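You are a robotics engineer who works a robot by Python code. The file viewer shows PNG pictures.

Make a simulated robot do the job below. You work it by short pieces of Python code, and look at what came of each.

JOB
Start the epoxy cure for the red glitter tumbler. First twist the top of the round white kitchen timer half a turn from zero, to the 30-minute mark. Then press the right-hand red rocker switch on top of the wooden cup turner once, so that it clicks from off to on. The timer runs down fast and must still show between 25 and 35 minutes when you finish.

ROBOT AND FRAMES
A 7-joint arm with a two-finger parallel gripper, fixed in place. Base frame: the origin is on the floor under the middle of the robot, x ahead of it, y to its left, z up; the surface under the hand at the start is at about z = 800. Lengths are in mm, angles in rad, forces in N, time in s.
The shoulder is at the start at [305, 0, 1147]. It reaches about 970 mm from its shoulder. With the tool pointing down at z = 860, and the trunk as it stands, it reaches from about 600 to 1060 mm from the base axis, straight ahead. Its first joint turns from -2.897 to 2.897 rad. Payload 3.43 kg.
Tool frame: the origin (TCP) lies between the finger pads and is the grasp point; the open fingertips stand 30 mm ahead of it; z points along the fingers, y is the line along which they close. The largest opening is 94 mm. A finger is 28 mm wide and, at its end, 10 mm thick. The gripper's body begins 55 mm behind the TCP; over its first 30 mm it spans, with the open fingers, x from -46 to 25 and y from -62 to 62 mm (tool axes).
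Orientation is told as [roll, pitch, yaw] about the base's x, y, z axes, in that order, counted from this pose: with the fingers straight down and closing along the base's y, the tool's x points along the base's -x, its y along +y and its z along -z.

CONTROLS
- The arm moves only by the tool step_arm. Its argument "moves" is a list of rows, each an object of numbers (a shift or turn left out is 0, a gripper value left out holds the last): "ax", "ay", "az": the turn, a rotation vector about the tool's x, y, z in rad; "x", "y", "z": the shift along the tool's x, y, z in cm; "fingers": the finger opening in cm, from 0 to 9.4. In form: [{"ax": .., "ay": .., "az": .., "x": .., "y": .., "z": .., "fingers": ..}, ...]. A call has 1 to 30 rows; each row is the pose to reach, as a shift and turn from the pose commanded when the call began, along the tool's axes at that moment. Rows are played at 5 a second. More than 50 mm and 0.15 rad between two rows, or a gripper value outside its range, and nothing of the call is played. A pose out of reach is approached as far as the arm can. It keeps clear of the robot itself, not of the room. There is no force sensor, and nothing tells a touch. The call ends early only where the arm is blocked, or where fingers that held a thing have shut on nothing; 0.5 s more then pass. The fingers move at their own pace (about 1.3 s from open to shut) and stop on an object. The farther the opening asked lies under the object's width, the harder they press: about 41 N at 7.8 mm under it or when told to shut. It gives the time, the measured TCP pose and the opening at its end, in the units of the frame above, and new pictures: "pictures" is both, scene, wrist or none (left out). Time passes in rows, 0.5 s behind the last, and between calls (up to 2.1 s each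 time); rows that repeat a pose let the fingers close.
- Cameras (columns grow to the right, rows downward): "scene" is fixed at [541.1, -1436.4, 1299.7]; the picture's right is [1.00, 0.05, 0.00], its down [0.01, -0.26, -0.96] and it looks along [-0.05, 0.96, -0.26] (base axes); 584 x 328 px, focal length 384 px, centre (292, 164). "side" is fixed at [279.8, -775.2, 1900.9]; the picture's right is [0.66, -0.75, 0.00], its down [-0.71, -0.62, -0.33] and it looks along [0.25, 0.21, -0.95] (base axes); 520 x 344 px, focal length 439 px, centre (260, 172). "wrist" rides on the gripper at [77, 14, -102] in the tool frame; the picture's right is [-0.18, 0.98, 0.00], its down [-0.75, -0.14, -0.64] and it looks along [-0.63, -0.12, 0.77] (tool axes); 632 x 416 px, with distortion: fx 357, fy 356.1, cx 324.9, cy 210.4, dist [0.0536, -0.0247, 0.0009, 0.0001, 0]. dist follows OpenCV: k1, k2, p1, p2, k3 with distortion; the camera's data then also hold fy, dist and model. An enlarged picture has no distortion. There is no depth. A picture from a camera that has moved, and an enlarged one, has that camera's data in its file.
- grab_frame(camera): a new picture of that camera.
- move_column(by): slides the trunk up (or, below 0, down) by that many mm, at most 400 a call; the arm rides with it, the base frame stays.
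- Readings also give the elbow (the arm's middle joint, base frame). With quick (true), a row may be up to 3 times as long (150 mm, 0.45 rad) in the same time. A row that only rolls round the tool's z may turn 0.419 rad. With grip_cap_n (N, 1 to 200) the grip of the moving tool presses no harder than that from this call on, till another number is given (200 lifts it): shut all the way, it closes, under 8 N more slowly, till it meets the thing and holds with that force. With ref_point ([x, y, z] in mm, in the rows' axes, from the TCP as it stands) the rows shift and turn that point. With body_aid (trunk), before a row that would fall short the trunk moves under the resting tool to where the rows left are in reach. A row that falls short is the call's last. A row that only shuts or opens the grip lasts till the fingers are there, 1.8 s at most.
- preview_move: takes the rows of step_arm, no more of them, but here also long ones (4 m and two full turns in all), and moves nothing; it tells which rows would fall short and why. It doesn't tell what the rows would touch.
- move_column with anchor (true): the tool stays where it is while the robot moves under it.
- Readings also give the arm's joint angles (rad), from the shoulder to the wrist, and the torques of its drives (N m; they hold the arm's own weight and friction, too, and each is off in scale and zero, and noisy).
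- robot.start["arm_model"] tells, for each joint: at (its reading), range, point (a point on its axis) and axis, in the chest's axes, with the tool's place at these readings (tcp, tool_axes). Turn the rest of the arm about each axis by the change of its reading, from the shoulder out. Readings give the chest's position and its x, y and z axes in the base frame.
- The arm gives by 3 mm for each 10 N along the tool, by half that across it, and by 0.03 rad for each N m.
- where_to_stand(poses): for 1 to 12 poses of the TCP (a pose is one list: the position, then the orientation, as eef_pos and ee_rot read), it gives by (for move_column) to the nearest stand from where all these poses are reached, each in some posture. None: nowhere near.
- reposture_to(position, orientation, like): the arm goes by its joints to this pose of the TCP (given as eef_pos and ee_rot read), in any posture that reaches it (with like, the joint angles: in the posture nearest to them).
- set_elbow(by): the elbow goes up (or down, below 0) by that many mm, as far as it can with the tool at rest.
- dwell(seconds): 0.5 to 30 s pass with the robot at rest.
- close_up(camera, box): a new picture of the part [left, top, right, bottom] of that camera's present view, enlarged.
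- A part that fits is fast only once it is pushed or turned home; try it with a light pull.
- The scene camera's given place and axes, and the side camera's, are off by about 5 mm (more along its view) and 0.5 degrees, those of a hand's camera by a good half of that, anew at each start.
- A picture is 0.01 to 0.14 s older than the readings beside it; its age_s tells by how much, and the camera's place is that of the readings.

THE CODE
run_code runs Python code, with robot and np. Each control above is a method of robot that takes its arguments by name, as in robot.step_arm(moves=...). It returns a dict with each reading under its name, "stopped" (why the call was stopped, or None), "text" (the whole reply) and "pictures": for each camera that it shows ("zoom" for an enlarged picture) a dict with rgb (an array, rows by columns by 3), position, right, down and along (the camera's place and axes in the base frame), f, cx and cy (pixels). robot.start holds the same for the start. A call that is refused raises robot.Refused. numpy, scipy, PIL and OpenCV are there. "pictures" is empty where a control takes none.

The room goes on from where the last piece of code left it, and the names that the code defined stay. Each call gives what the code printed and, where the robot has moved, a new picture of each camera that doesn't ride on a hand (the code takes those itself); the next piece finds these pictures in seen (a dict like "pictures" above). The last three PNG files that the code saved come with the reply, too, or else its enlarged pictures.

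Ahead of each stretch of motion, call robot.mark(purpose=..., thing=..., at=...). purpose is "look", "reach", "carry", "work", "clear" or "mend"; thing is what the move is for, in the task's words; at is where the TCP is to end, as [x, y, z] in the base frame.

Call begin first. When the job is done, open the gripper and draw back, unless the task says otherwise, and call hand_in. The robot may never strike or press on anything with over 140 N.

Request:
begin()

```text
The code runs in /workdir/runs/start0.
time_s: 0.0
eef_pos: [156.3, -548.5, 1205.5]
ee_rot: [0.003, 0.001, -0.002]
grip_width: 94.0
joint angles: [1.117, 1.939, 1.325, 1.426, 1.227, 1.852, 0.503]
joint torques: [1.3, 21.64, -6.04, -2.11, -0.16, 0.37, -0.49]
elbow: [430.8, -351.8, 1300.1]
trunk travel left (down, up): [-262.0, 228.0]
chest position: [305.8, -1.3, 1145.8]
chest axes: [[1.0, -0.0002, -0.0011], [0.0002, 1.0, 0.0009], [0.0011, -0.0009, 1.0]]
at 0 s; pictures: scene, side
```

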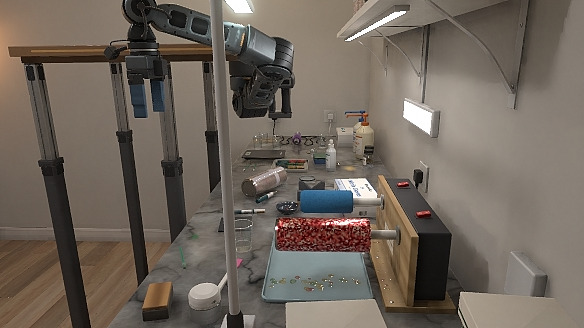

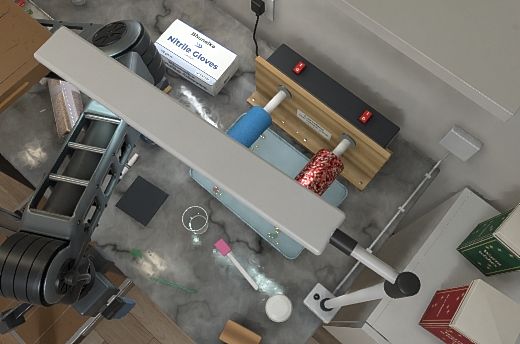

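```python
print(robot.start.keys())
print(robot.start['text'])
print(robot.start['arm_model'])
from PIL import Image
def save(p,name,scale=1):
    im=Image.fromarray(p['rgb'])
    if scale!=1: im=im.resize((int(im.width*scale),int(im.height*scale)),Image.LANCZOS)
    im.save(name)
for k,p in robot.start['pictures'].items():
    print(k,{a:b for a,b in p.items() if a!='rgb'})
    save(p,k+'.png',2.5)
w=robot.grab_frame(camera='wrist'); print(w['text'])
save(w['pictures']['wrist'],'w.png',2)
```

```text
dict_keys(['stopped', 'text', 'time_s', 'eef_pos', 'ee_rot', 'grip_width', 'joint angles', 'joint torques', 'elbow', 'trunk travel left (down, up)', 'chest position', 'chest axes', 'pictures', 'arm_model'])
time_s: 0.0
eef_pos: [156.3, -548.5, 1205.5]
ee_rot: [0.003, 0.001, -0.002]
grip_width: 94.0
joint angles: [1.117, 1.939, 1.325, 1.426, 1.227, 1.852, 0.503]
joint torques: [1.3, 21.64, -6.04, -2.11, -0.16, 0.37, -0.49]
elbow: [430.8, -351.8, 1300.1]
trunk travel left (down, up): [-262.0, 228.0]
chest position: [305.8, -1.3, 1145.8]
chest axes: [[1.0, -0.0002, -0.0011], [0.0002, 1.0, 0.0009], [0.0011, -0.0009, 1.0]]
{'at': [1.11771, 1.93941, 1.32453, 1.42611, 1.22679, 1.8511, 0.50318], 'range': [[-2.86234, 2.86234], [-1.46608, 2.16421], [-2.56563, 2.56563], [0.03491, 2.56563], [-2.86234, 2.86234], [-2.00713, 2.00713], [-3.00197, 3.00197]], 'point': [[-1.3, 1.2, 101.2], [-1.2, 1.1, 1.2], [48.1, -100.2, 44.9], [127.5, -350.1, 155.7], [52.1, -433.4, 200.0], [-152.5, -545.7, 267.1], [-152.5, -545.8, 197.1]], 'axis': [[0.0011, -0.0009, -1.0], [-0.8991, -0.4377, -0.0005], [0.4079, -0.8384, 0.3616], [-0.0652, -0.4218, -0.9043], [-0.8424, -0.4625, 0.2765], [0.4815, -0.8764, 0.0011], [0.0007, -0.0009, -1.0]], 'slides': [False, False, False, False, False, False, False], 'tcp': [-152.4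, -545.9, 62.1], 'tool_axes': [[-1.0, 0.0007, -0.0007], [0.0007, 1.0, -0.0009], [0.0007, -0.0009, -1.0]]}
scene {'position': array([  541.1, -1436.4,  1299.7]), 'right': array([0.9986, 0.0528, 0.    ]), 'down': array([ 0.014 , -0.2641, -0.9644]), 'along': array([-0.0509,  0.963 , -0.2645]), 'f': 383.8, 'cx': 292.0, 'cy': 164.0, 'age_s': 0.094}
wrist {'position': array([  78.2, -534. , 1307.3]), 'right': array([0.1837, 0.9829, 0.0011]), 'down': array([ 0.7545, -0.1418,  0.6408]), 'along': array([ 0.63  , -0.1169, -0.7677]), 'f': 357.0, 'cx': 324.9, 'cy': 210.4, 'fy': 356.1, 'dist': array([ 0.0536, -0.0247,  0.0009,  0.0001,  0.    ]), 'model': 'radial', 'age_s': 0.095}
side {'position': array([ 279.8, -775.2, 1900.9]), 'right': array([ 0.6563, -0.7545,  0.    ]), 'down': array([-0.713 , -0.6203, -0.3269]), 'along': array([ 0.2466,  0.2146, -0.9451]), 'f': 438.9, 'cx': 260.0, 'cy': 172.0, 'age_s': 0.095}
taken
at 0 s; pictures: wrist.png, side.png, w.png
```

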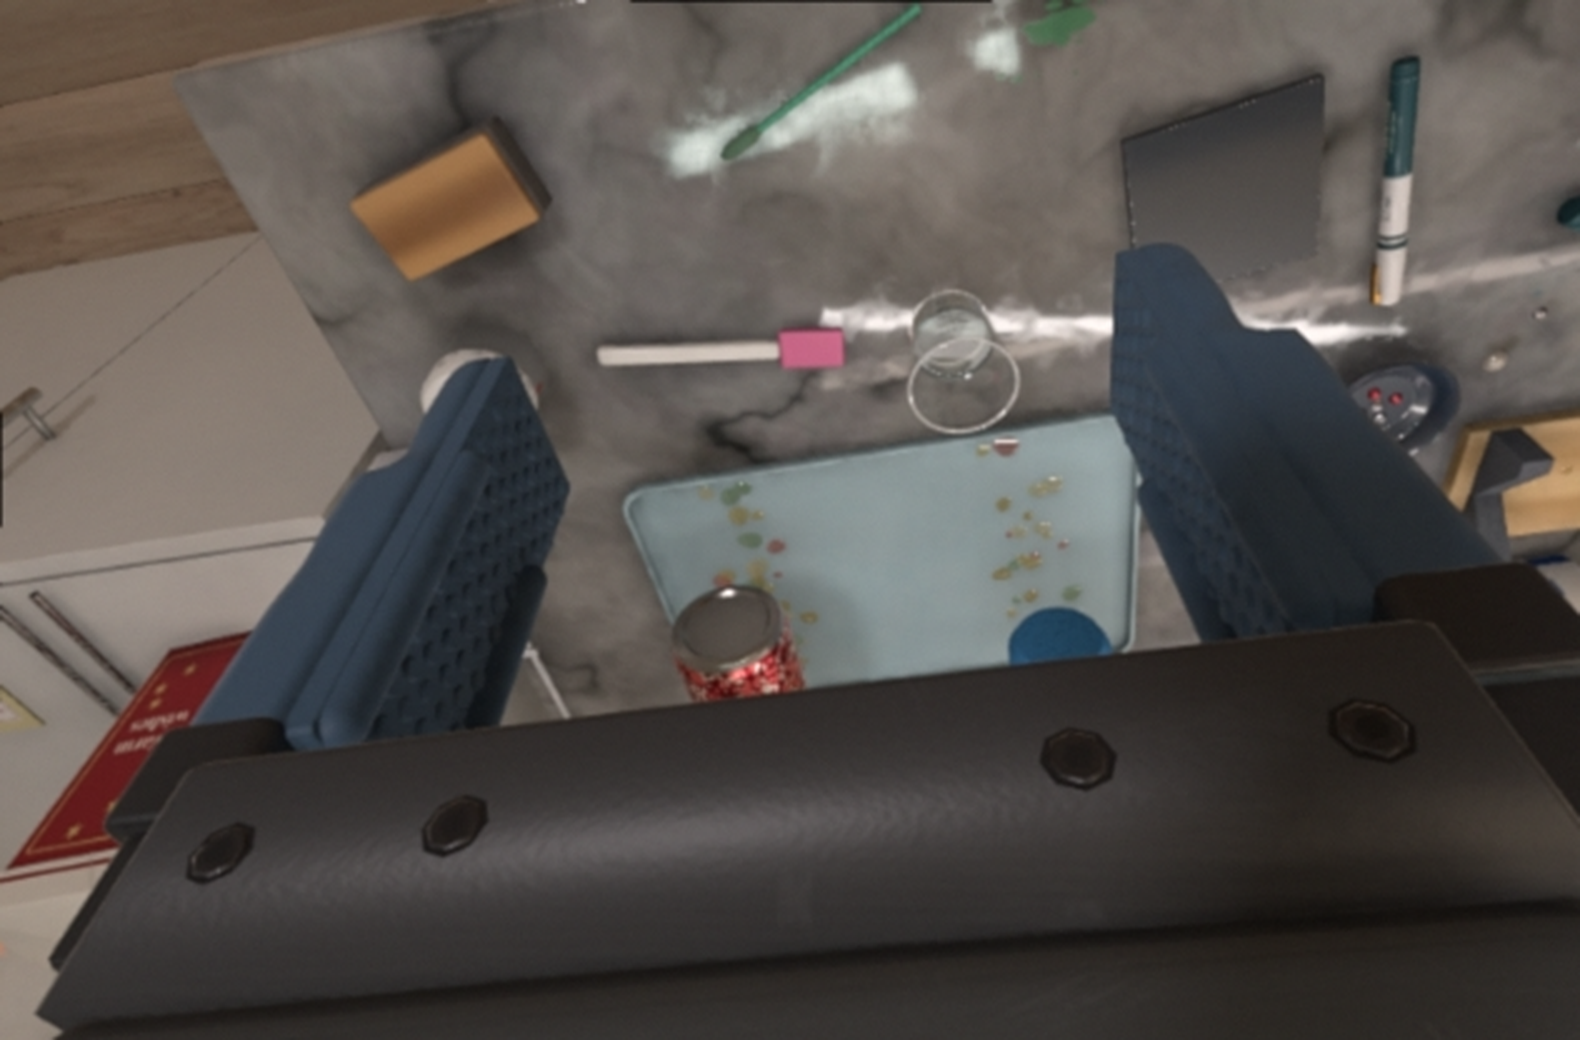

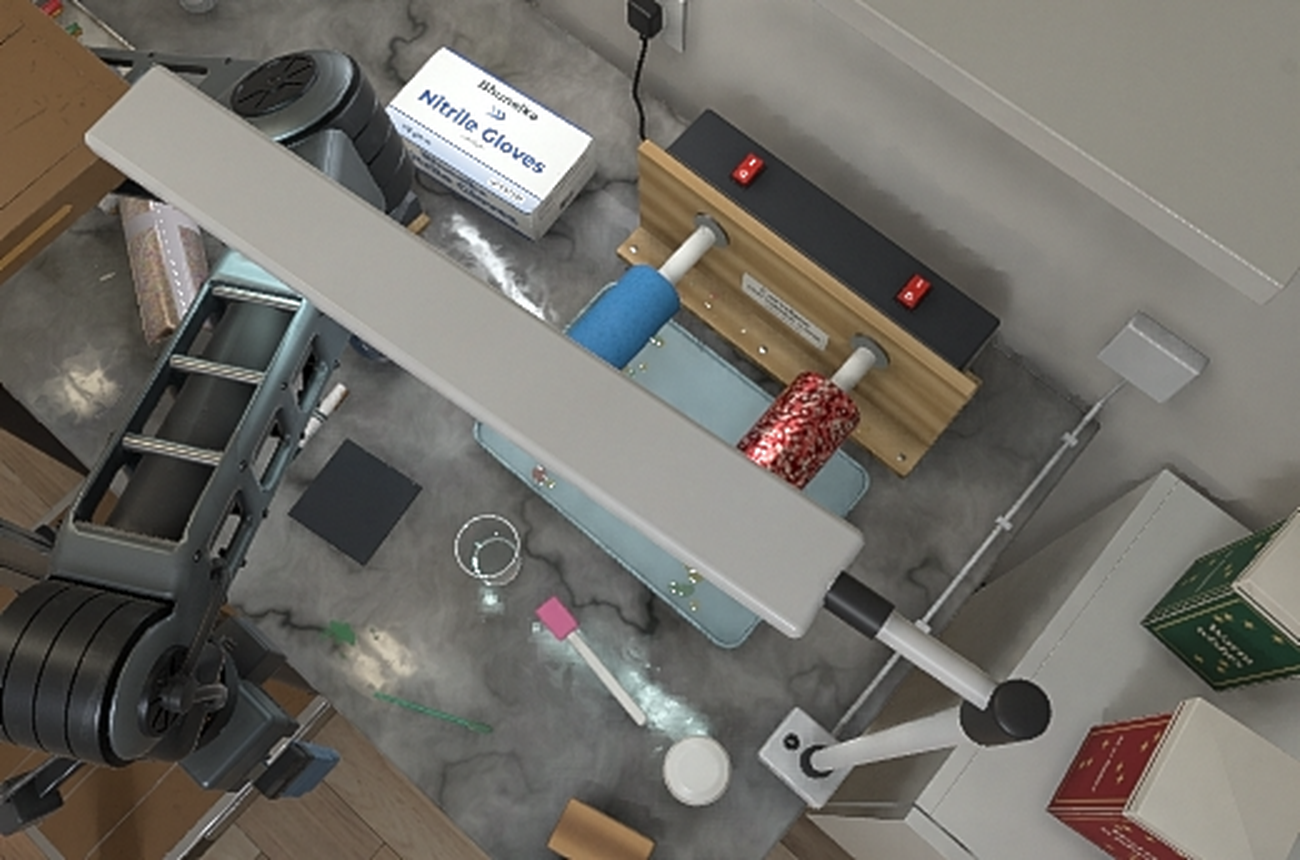

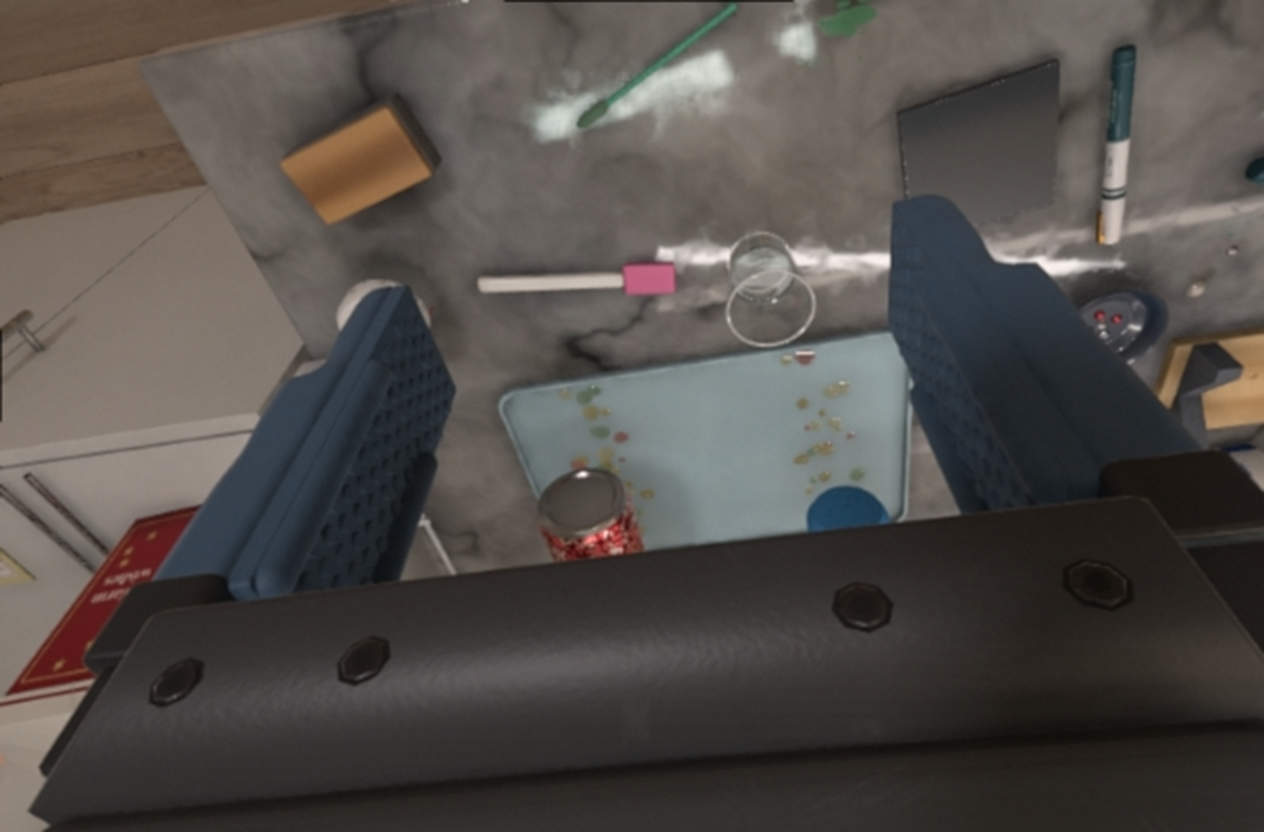

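```python
def cu(cam,box,name,scale=1):
    r=robot.close_up(camera=cam,box=box)
    p=r['pictures']['zoom']
    save(p,name,scale)
    print(name,p['rgb'].shape,{a:b for a,b in p.items() if a!='rgb'})
    return p
zt1=cu('scene',[175,265,255,325],'zt1.png',2)
zt2=cu('side',[250,280,330,335],'zt2.png',2)
save(robot.start['pictures']['scene'],'scene.png',2.5)
```

```text
zt1.png (328, 584, 3) {'position': array([  541.1, -1436.4,  1299.7]), 'right': array([0.9986, 0.0528, 0.    ]), 'down': array([ 0.014 , -0.2641, -0.9644]), 'along': array([-0.0509,  0.963 , -0.2645]), 'f': 2098.3, 'cx': 712.9, 'cy': -552.1, 'age_s': 0.094}
zt2.png (344, 520, 3) {'position': array([ 279.8, -775.2, 1900.9]), 'right': array([ 0.6563, -0.7545,  0.    ]), 'down': array([-0.713 , -0.6203, -0.3269]), 'along': array([ 0.2466,  0.2146, -0.9451]), 'f': 2745.0, 'cx': 72.4, 'cy': -675.5, 'age_s': 0.095}
at 0 s; pictures: zt1.png, zt2.png, scene.png
```

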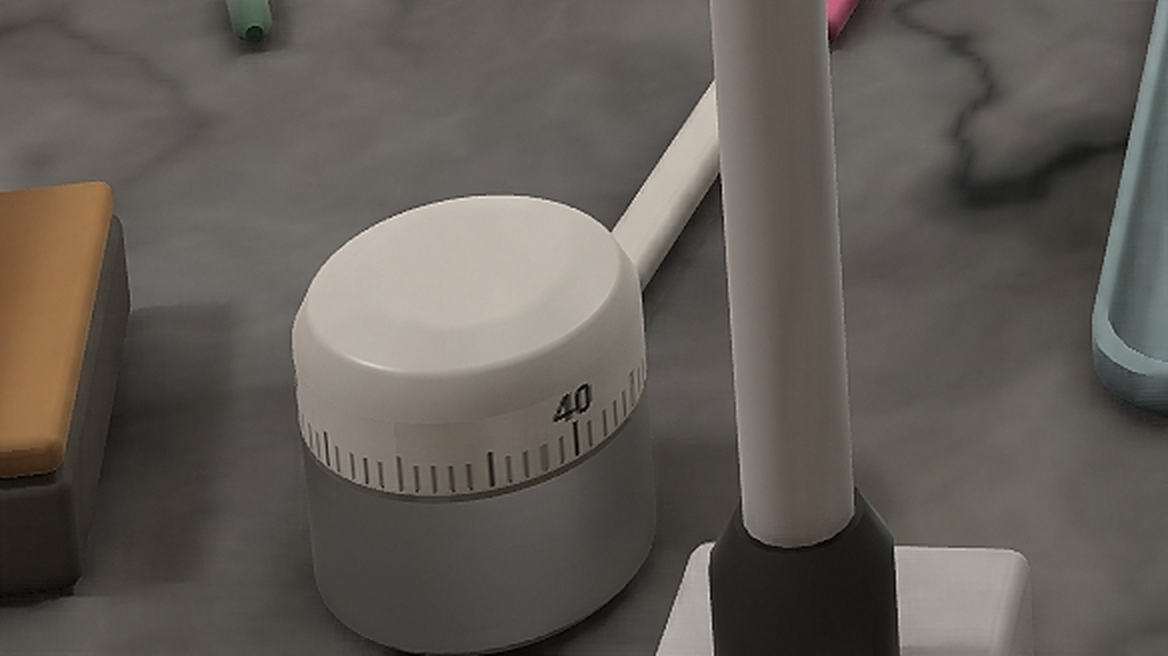

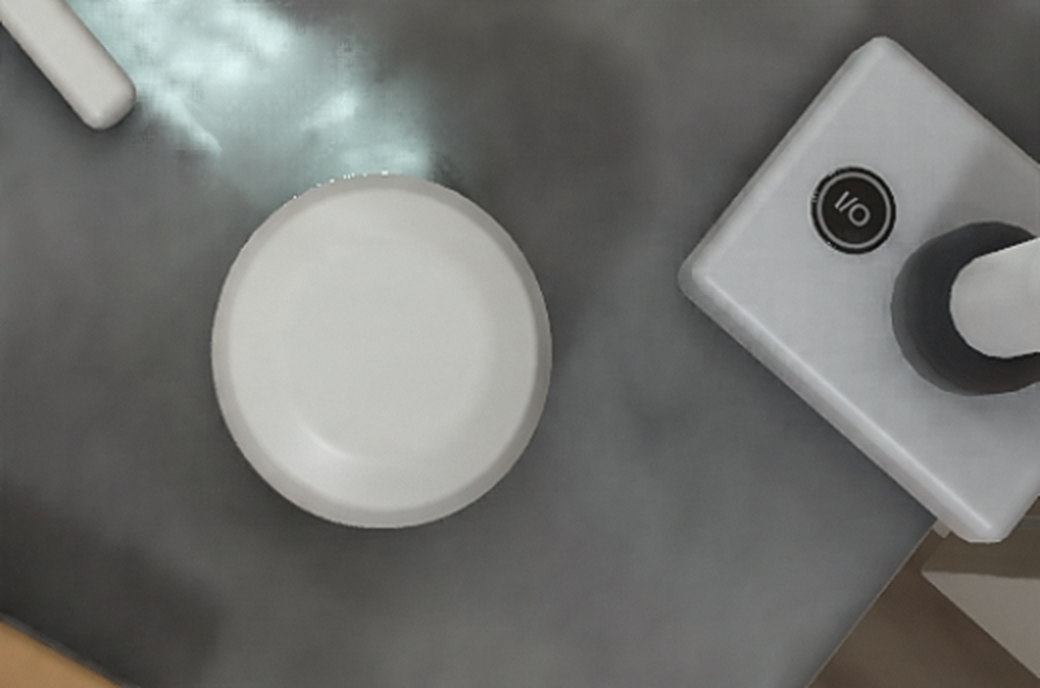

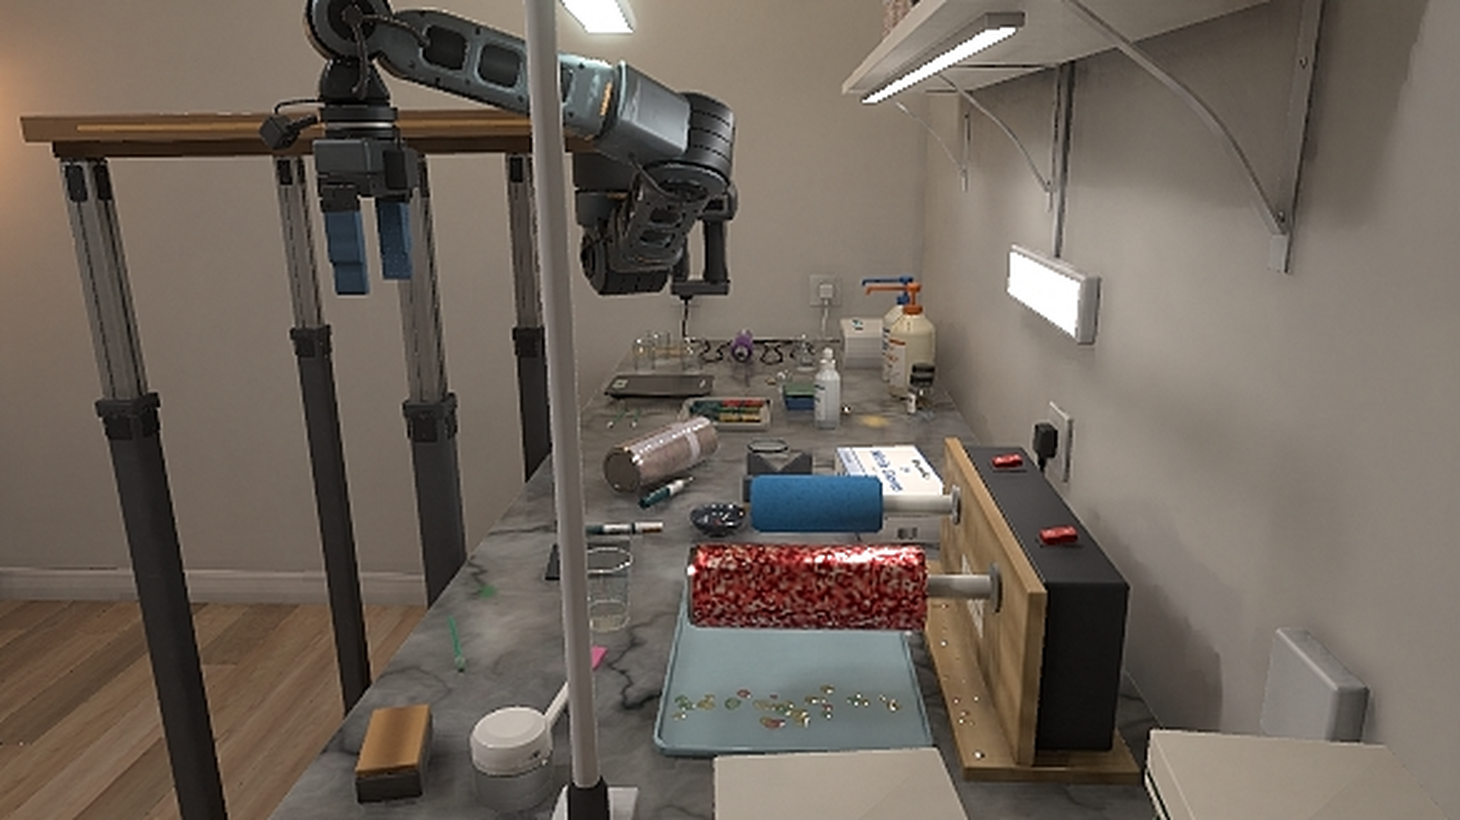

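```python
zs1=cu('scene',[395,195,455,235],'zs1.png',2)
zs2=cu('side',[335,95,395,140],'zs2.png',2)
zw=cu('wrist',[150,120,240,185],'zw.png',2)
```

```text
zs1.png (328, 584, 3) {'position': array([  541.1, -1436.4,  1299.7]), 'right': array([0.9986, 0.0528, 0.    ]), 'down': array([ 0.014 , -0.2641, -0.9644]), 'along': array([-0.0509,  0.963 , -0.2645]), 'f': 3147.4, 'cx': -798.6, 'cy': -254.2, 'age_s': 0.094}
zs2.png (344, 520, 3) {'position': array([ 279.8, -775.2, 1900.9]), 'right': array([ 0.6563, -0.7545,  0.    ]), 'down': array([-0.713 , -0.6203, -0.3269]), 'along': array([ 0.2466,  0.2146, -0.9451]), 'f': 3355.0, 'cx': -542.7, 'cy': 588.6, 'age_s': 0.095}
zw.png (415, 632, 3) {'position': array([  78.2, -534. , 1307.3]), 'right': array([0.1837, 0.9829, 0.0011]), 'down': array([ 0.7545, -0.1418,  0.6408]), 'along': array([ 0.63  , -0.1169, -0.7677]), 'f': 2282.9, 'cx': 1138.6, 'cy': 576.4, 'age_s': 0.095}
at 0 s; pictures: zs1.png, zs2.png, zw.png
```

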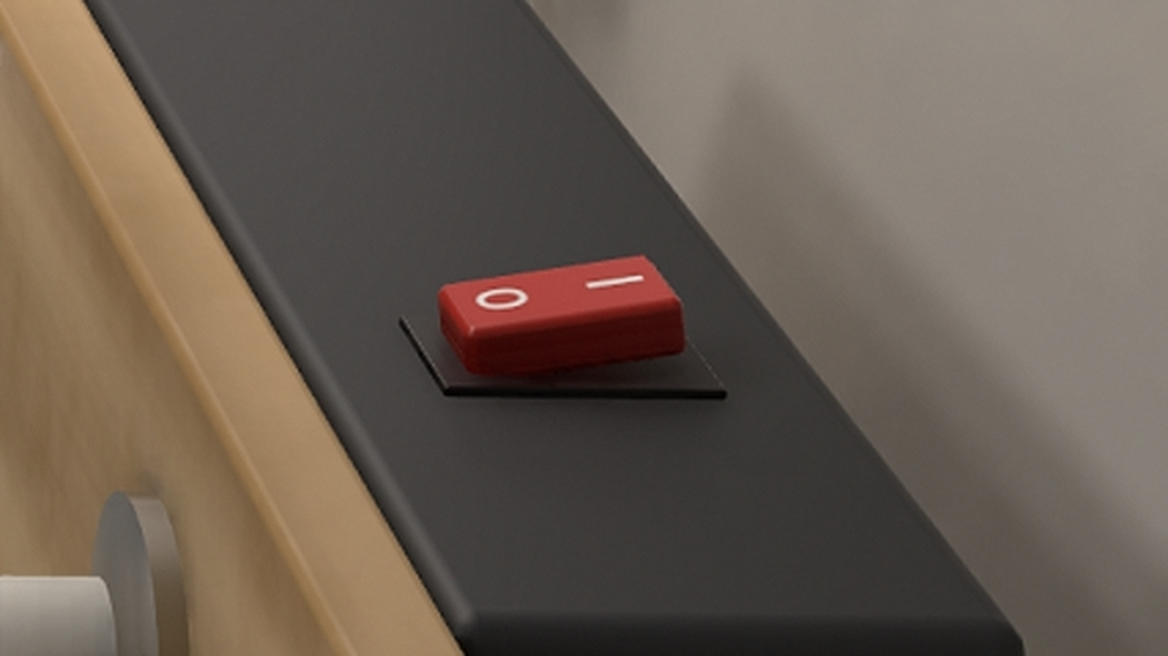

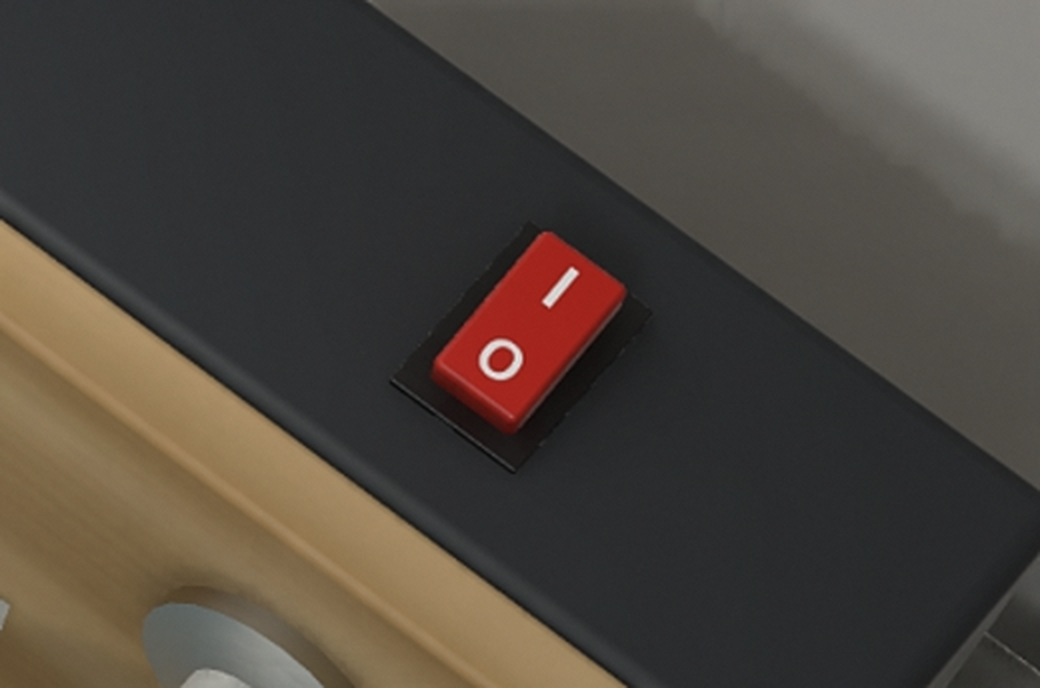

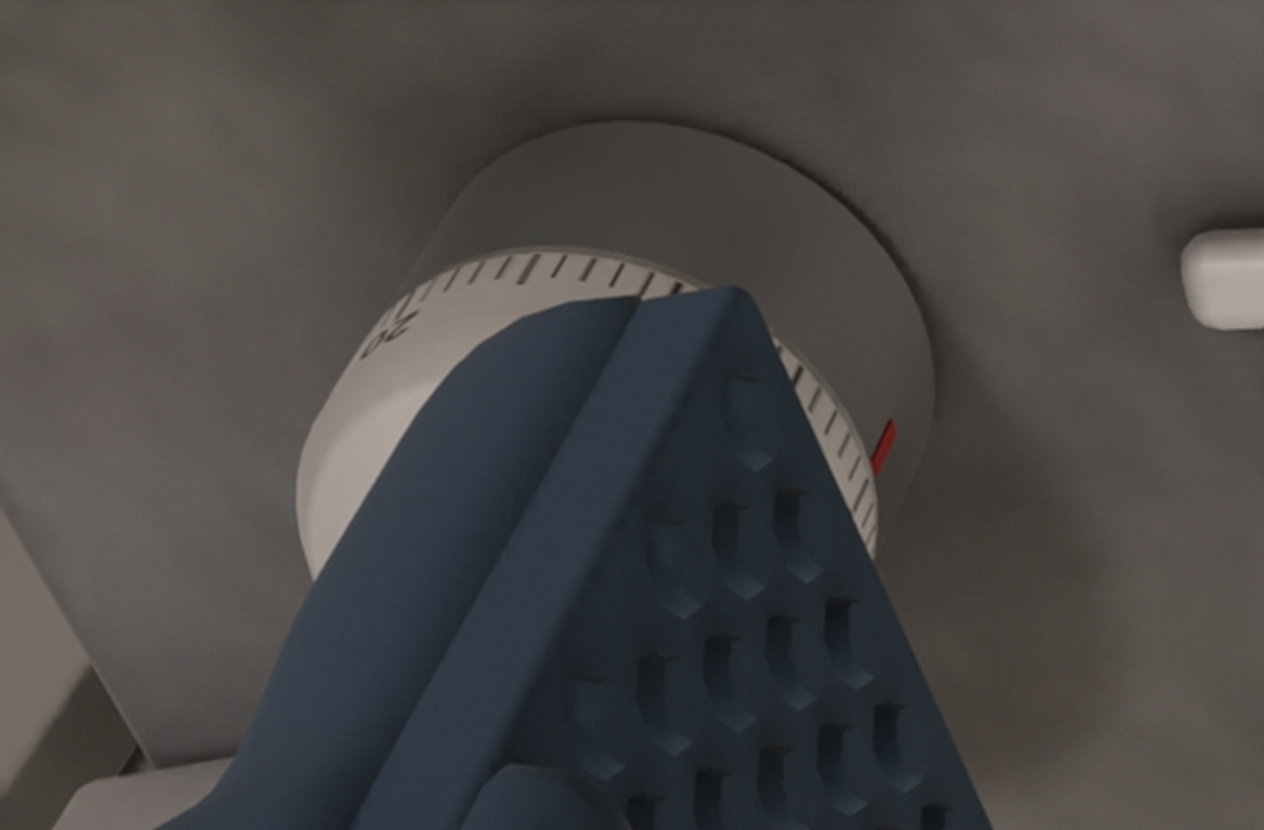

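```python
def ray(p,u,v):
    d=p['along']+p['right']*(u-p['cx'])/p['f']+p['down']*(v-p['cy'])/p.get('fy',p['f'])
    return np.array(p['position'],float),d/np.linalg.norm(d)
def tri(*rs):
    A=np.zeros((3,3));b=np.zeros(3)
    for o,d in rs:
        M=np.eye(3)-np.outer(d,d);A+=M;b+=M@o
    x=np.linalg.solve(A,b)
    return x.round(1),[round(float(np.linalg.norm(np.cross(x-o,d))),1) for o,d in rs]
def onz(p,u,v,z):
    o,d=ray(p,u,v);return (o+d*(z-o[2])/d[2]).round(1)
def proj(p,X):
    X=np.asarray(X,float)-p['position']
    z=X@p['along']
    return np.stack([p['cx']+p['f']*(X@p['right'])/z,p['cy']+p.get('fy',p['f'])*(X@p['down'])/z],-1)
print('timer top',tri(ray(zt1,465/2,280/2),ray(zt2,383/2,350/2)))
print('switch I',tri(ray(zs1,615/2,282/2),ray(zs2,560/2,287/2)))
print('switch O',tri(ray(zs1,502/2,298/2),ray(zs2,501/2,359/2)))
print('plate corner',tri(ray(zs1,446/2,391/2),ray(zs2,515/2,471/2)))
print('plate corner',tri(ray(zs1,726/2,394/2),ray(zs2,653/2,314/2)))
print('plate corner',tri(ray(zs1,402/2,318/2),ray(zs2,391/2,379/2)))
sc=robot.start['pictures']['scene'];sd=robot.start['pictures']['side'];wr=robot.start['pictures']['wrist']
print('pole foot',tri(ray(zt1,800/2,515/2),ray(zt2,1000/2,303/2)))
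print('lamp base corner',tri(ray(zt1,700/2,547/2),ray(zt2,690/2,275/2)))
print('lamp base corner2',tri(ray(zt1,1022/2,552/2),ray(zt2,880/2,42/2)))
for z in (800,):
  print('timer bottom front',onz(zt1,450/2,655/2,z), onz(zw,640/2,121/2,z),onz(zw,935/2,380/2,z),onz(zw,480/2,175/2,z),onz(zw,830/2,195/2,z))
za=cu('scene',[100,0,300,130],'za.png',2)
zb=cu('side',[280,200,460,344],'zb.png',2)
zc=cu('scene',[330,0,584,160],'zc.png',2)
```

```text
timer top (array([ 333.8, -785.4,  860.6]), [0.1, 0.1])
switch I (array([ 788.6, -661.6,  985.1]), [1.0, 1.0])
switch O (array([ 774.3, -661.7,  982.6]), [1.0, 1.0])
plate corner (array([ 764.9, -673.5,  974.5]), [1.1, 1.1])
plate corner (array([ 800. , -673.7,  974.9]), [0.9, 0.9])
plate corner (array([ 765. , -650.1,  974.7]), [1.0, 1.0])
pole foot (array([ 411.3, -863.9,  872.7]), [0.6, 0.6])
lamp base corner (array([ 383. , -820.3,  832.9]), [0.0, 0.0])
lamp base corner2 (array([ 439.1, -820.7,  834.4]), [0.0, 0.0])
timer bottom front [ 334.  -808.8  800. ] [ 296.9 -777.   800. ] [ 337.7 -755.   800. ] [ 300.2 -799.3  800. ] [ 310.6 -758.1  800. ]
za.png (328, 584, 3) {'position': array([  541.1, -1436.4,  1299.7]), 'right': array([0.9986, 0.0528, 0.    ]), 'down': array([ 0.014 , -0.2641, -0.9644]), 'along': array([-0.0509,  0.963 , -0.2645]), 'f': 968.4, 'cx': 524.1, 'cy': 413.8, 'age_s': 0.094}
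zb.png (344, 520, 3) {'position': array([ 279.8, -775.2, 1900.9]), 'right': array([ 0.6563, -0.7545,  0.    ]), 'down': array([-0.713 , -0.6203, -0.3269]), 'along': array([ 0.2466,  0.2146, -0.9451]), 'f': 1048.4, 'cx': -2.8, 'cy': -66.9, 'age_s': 0.095}
zc.png (328, 584, 3) {'position': array([  541.1, -1436.4,  1299.7]), 'right': array([0.9986, 0.0528, 0.    ]), 'down': array([ 0.014 , -0.2641, -0.9644]), 'along': array([-0.0509,  0.963 , -0.2645]), 'f': 786.8, 'cx': -14.6, 'cy': 336.2, 'age_s': 0.094}
at 0 s; pictures: za.png, zb.png, zc.png
```

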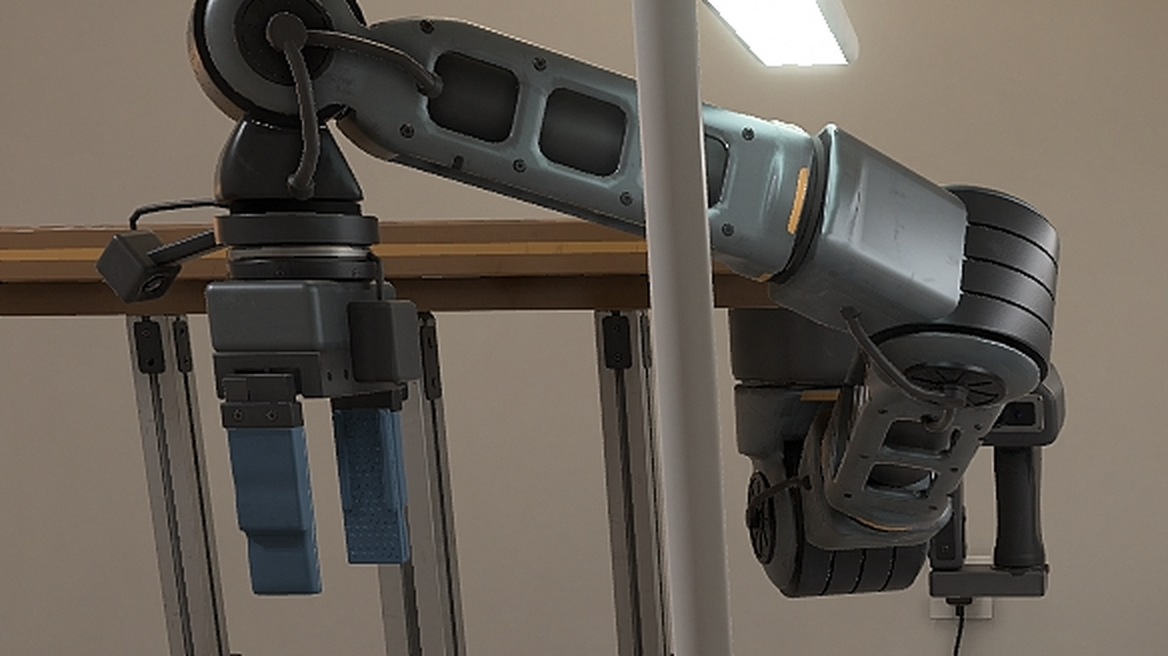

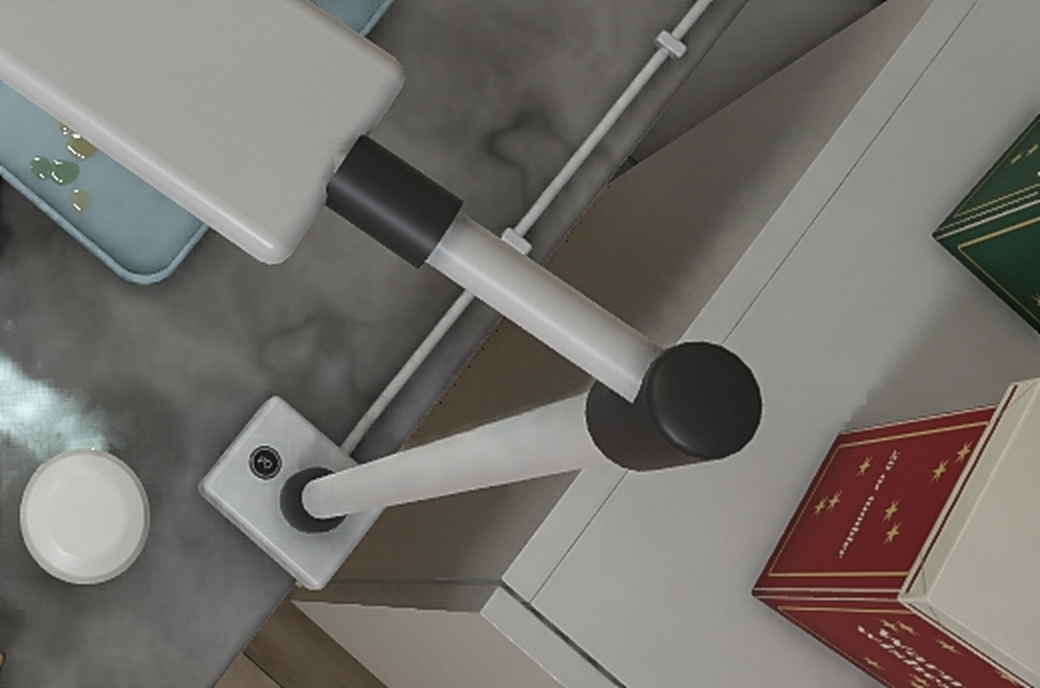

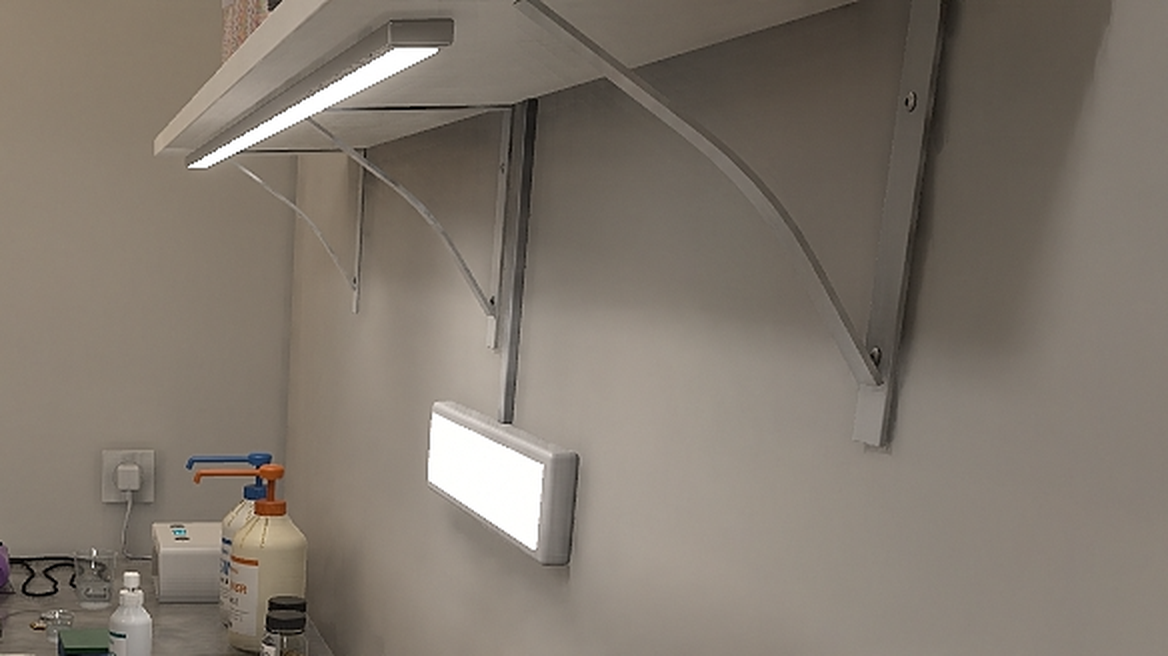

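```python
from PIL import ImageDraw
def overlay(p,curves,name,scale=2):
    im=Image.fromarray(p['rgb']);im=im.resize((im.width*scale,im.height*scale),Image.LANCZOS)
    d=ImageDraw.Draw(im)
    for c,col in curves:
        uv=proj(p,c)*scale
        for u,v in uv.reshape(-1,2): d.ellipse([u-1,v-1,u+1,v+1],fill=col)
    im.save(name)
def circ(c,r,z,n=60):
    a=np.linspace(0,2*np.pi,n,endpoint=False)
    return np.stack([c[0]+r*np.cos(a),c[1]+r*np.sin(a),np.full(n,z)],-1)
C=[333.6,-785.4]
cs=[(circ(C,31,803),'red'),(circ(C,31,834),'lime'),(circ(C,31,850),'blue'),(circ(C,28,858),'magenta')]
overlay(zt1,cs,'o1.png');overlay(zt2,cs,'o2.png');overlay(zw,cs,'o3.png')
print('lamp far corner',tri(ray(za,855/2,55/2),ray(sd,160/2.5,66/2.5)),tri(ray(za,765/2,62/2),ray(sd,85/2.5,138/2.5)))
def onx(p,u,v,x):
    o,d=ray(p,u,v);return (o+d*(x-o[0])/d[0]).round(1)
print('pole top',onx(zb,705/2,400/2,411), 'pole high in scene',[ (lambda o,d:(o+d*(-864-o[1])/d[1]).round(1))(*ray(za,u/2,5)) for u in (633,698)])
print('table back corner',onz(sd,1100/2.5,425/2.5,800),'front',onz(sd,470/2.5,850/2.5,800),onz(sd,230/2.5,610/2.5,800))
for xw in (870,):
  print('bracket low',onx(zc,885/2,445/2,xw),onx(zc,940/2,5/2,xw),'2nd',onx(zc,497/2,347/2,xw),onx(zc,512/2,105/2,xw),'light',onx(zc,578/2,455/2,xw),onx(zc,568/2,565/2,xw))
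```

```text
lamp far corner (array([ 384.4, -345.1, 1424.2]), [3.7, 3.7]) (array([ 333.8, -345.3, 1420.2]), [1.2, 1.2])
pole top [ 411.  -866.  1431.6] pole high in scene [array([ 395.3, -864. , 1376.5]), array([ 413.5, -864. , 1376.4])]
table back corner [ 885.3 -882.5  800. ] front [ 142.  -671.4  800. ] [ 145.8 -332.5  800. ]
bracket low [ 870.  -792.7 1221.6] [ 870.  -783.8 1384.9] 2nd [ 870.  -220.9 1223.3] [ 870.  -205.  1394.9] light [ 870.  -427.6 1169.9] [ 870.  -429.9 1099.9]
at 0 s; pictures: o1.png, o2.png, o3.png
```

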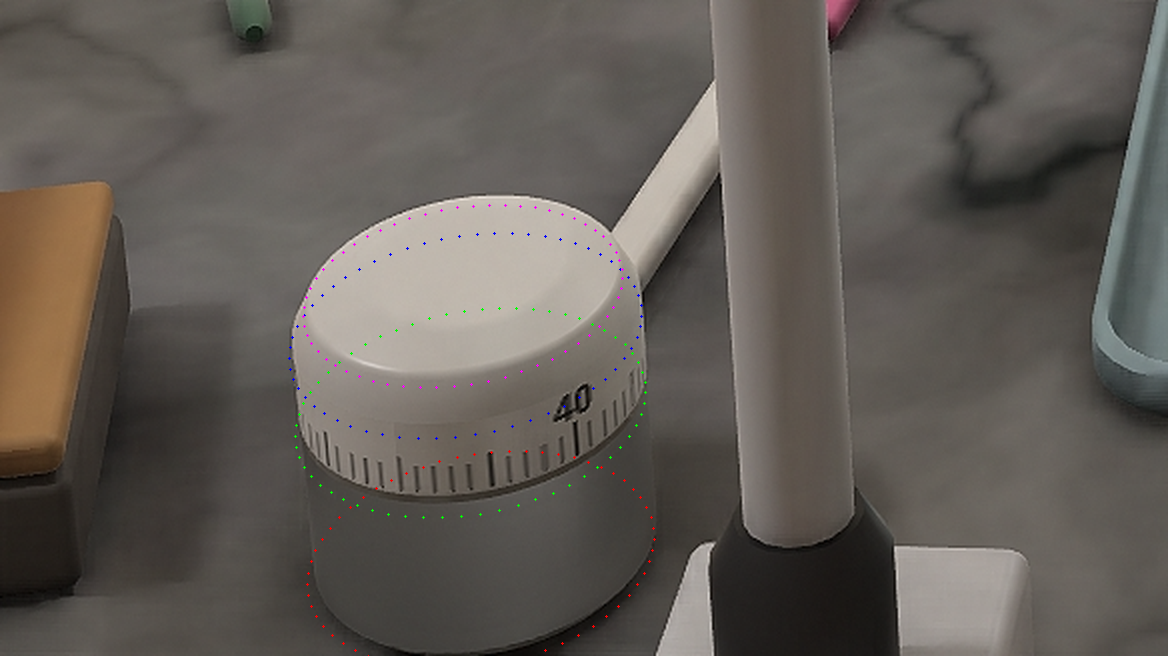

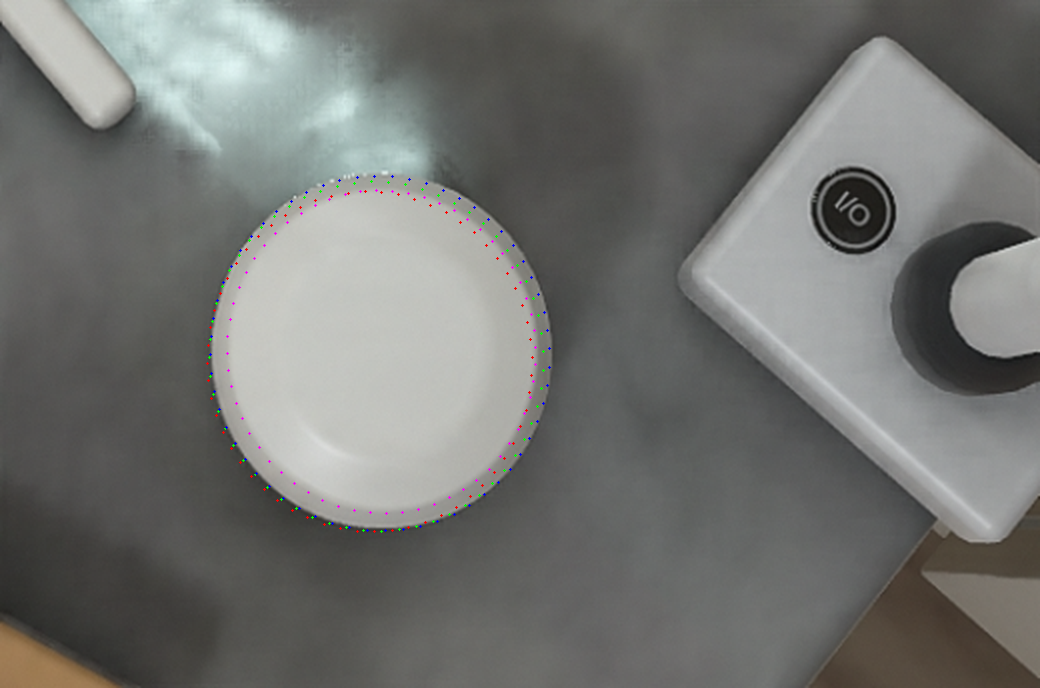

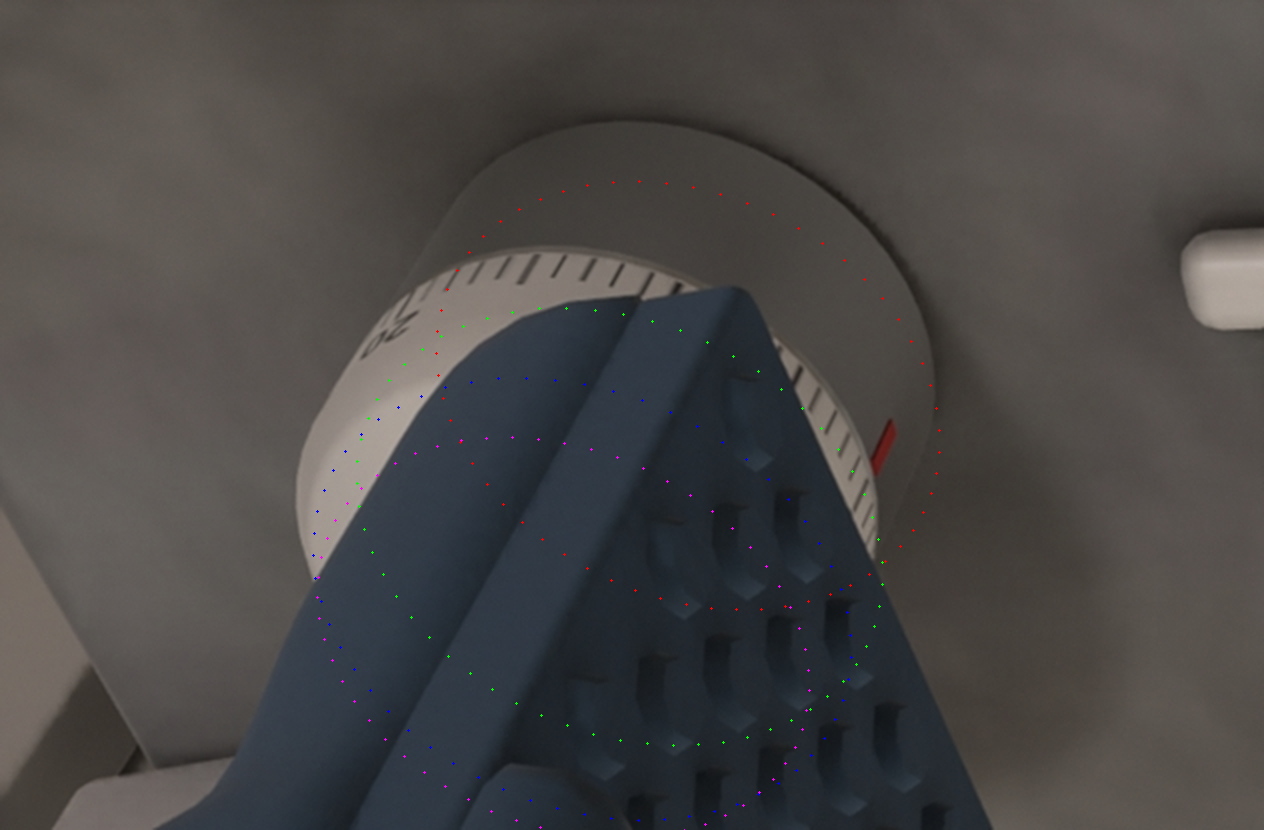

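```python
from scipy.spatial.transform import Rotation as Rot, Slerp
R0=np.diag([-1.,1,-1])
def Rof(rpy): return Rot.from_euler('xyz',rpy).as_matrix()@R0
am=robot.start['arm_model']
def fk(q,chest=np.array([305.8,-1.3,1145.8])):
    R=np.eye(3);t=np.zeros(3);pts=[];axs=[]
    for i in range(7):
        p=np.array(am['point'][i]);a=np.array(am['axis'][i]);a=a/np.linalg.norm(a)
        pts.append(R@p+t+chest);axs.append(R@a)
        Ri=Rot.from_rotvec(a*(q[i]-am['at'][i])).as_matrix()
        t=R@(p-Ri@p)+t;R=R@Ri
    return R@np.array(am['tcp'])+t+chest,R@np.array(am['tool_axes']).T,np.array(pts),np.array(axs)
cmdP=np.array(robot.start['eef_pos'],float);cmdR=Rof(robot.start['ee_rot'])
def rows_for(poses,P=None,R=None):
    P=cmdP if P is None else P;R=cmdR if R is None else R
    out=[]
    for ps in poses:
        p,Rm=ps[0],ps[1]
        d=R.T@(np.asarray(p,float)-P)/10;a=Rot.from_matrix(R.T@Rm).as_rotvec()
        r=dict(x=float(d[0]),y=float(d[1]),z=float(d[2]),ax=float(a[0]),ay=float(a[1]),az=float(a[2]))
        if len(ps)>2 and ps[2] is not None: r['fingers']=float(ps[2])
        out.append(r)
    return out
T=np.array([328,-784,866.])
y0=0.9
ps=[([200,-620,1080],Rof([0,0,0.3])),(T+[0,0,80],Rof([0,0,y0])),(T,Rof([0,0,y0]))]
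print(robot.preview_move(moves=rows_for(ps)))
ps+=[(T,Rof([0,0,y0-1.6])),(T,Rof([0,0,y0-3.3]))]
print(robot.preview_move(moves=rows_for(ps)))
print(robot.where_to_stand(poses=[[*T,0,0,y0],[*T,0,0,y0-3.3],[790,-662,1015,0,0,-1.57]]))
```

```text
{'stopped': None, 'text': 'would fall short: row 2, 3 (row 2: the arm is stretched; short by 30.0 mm and 0.07 rad; no clear posture reaches the last pose from here; it does with the tool turned by [-0.524, -0.052, 0.0] rad about the base axes; with body_aid the robot looks for a place from which the rows are in reach)', 'would fall short': 'row 2, 3 (row 2: the arm is stretched; short by 30.0 mm and 0.07 rad; no clear posture reaches the last pose from here; it does with the tool turned by [-0.524, -0.052, 0.0] rad about the base axes; with body_aid the robot looks for a place from which the rows are in reach)', 'pictures': {}}
{'stopped': None, 'text': 'would fall short: row 2, 3, 4, 5 (row 2: the arm is stretched; short by 30.0 mm and 0.07 rad; no clear posture reaches the last pose from here; it does with the tool turned by [-0.524, 0.017, 0.0] rad about the base axes; with body_aid the robot looks for a place from which the rows are in reach)', 'would fall short': 'row 2, 3, 4, 5 (row 2: the arm is stretched; short by 30.0 mm and 0.07 rad; no clear posture reaches the last pose from here; it does with the tool turned by [-0.524, 0.017, 0.0] rad about the base axes; with body_aid the robot looks for a place from which the rows are in reach)', 'pictures': {}}
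{'stopped': None, 'text': 'by: None', 'by': None, 'pictures': {}}
at 0 s; pictures: scene, side
```

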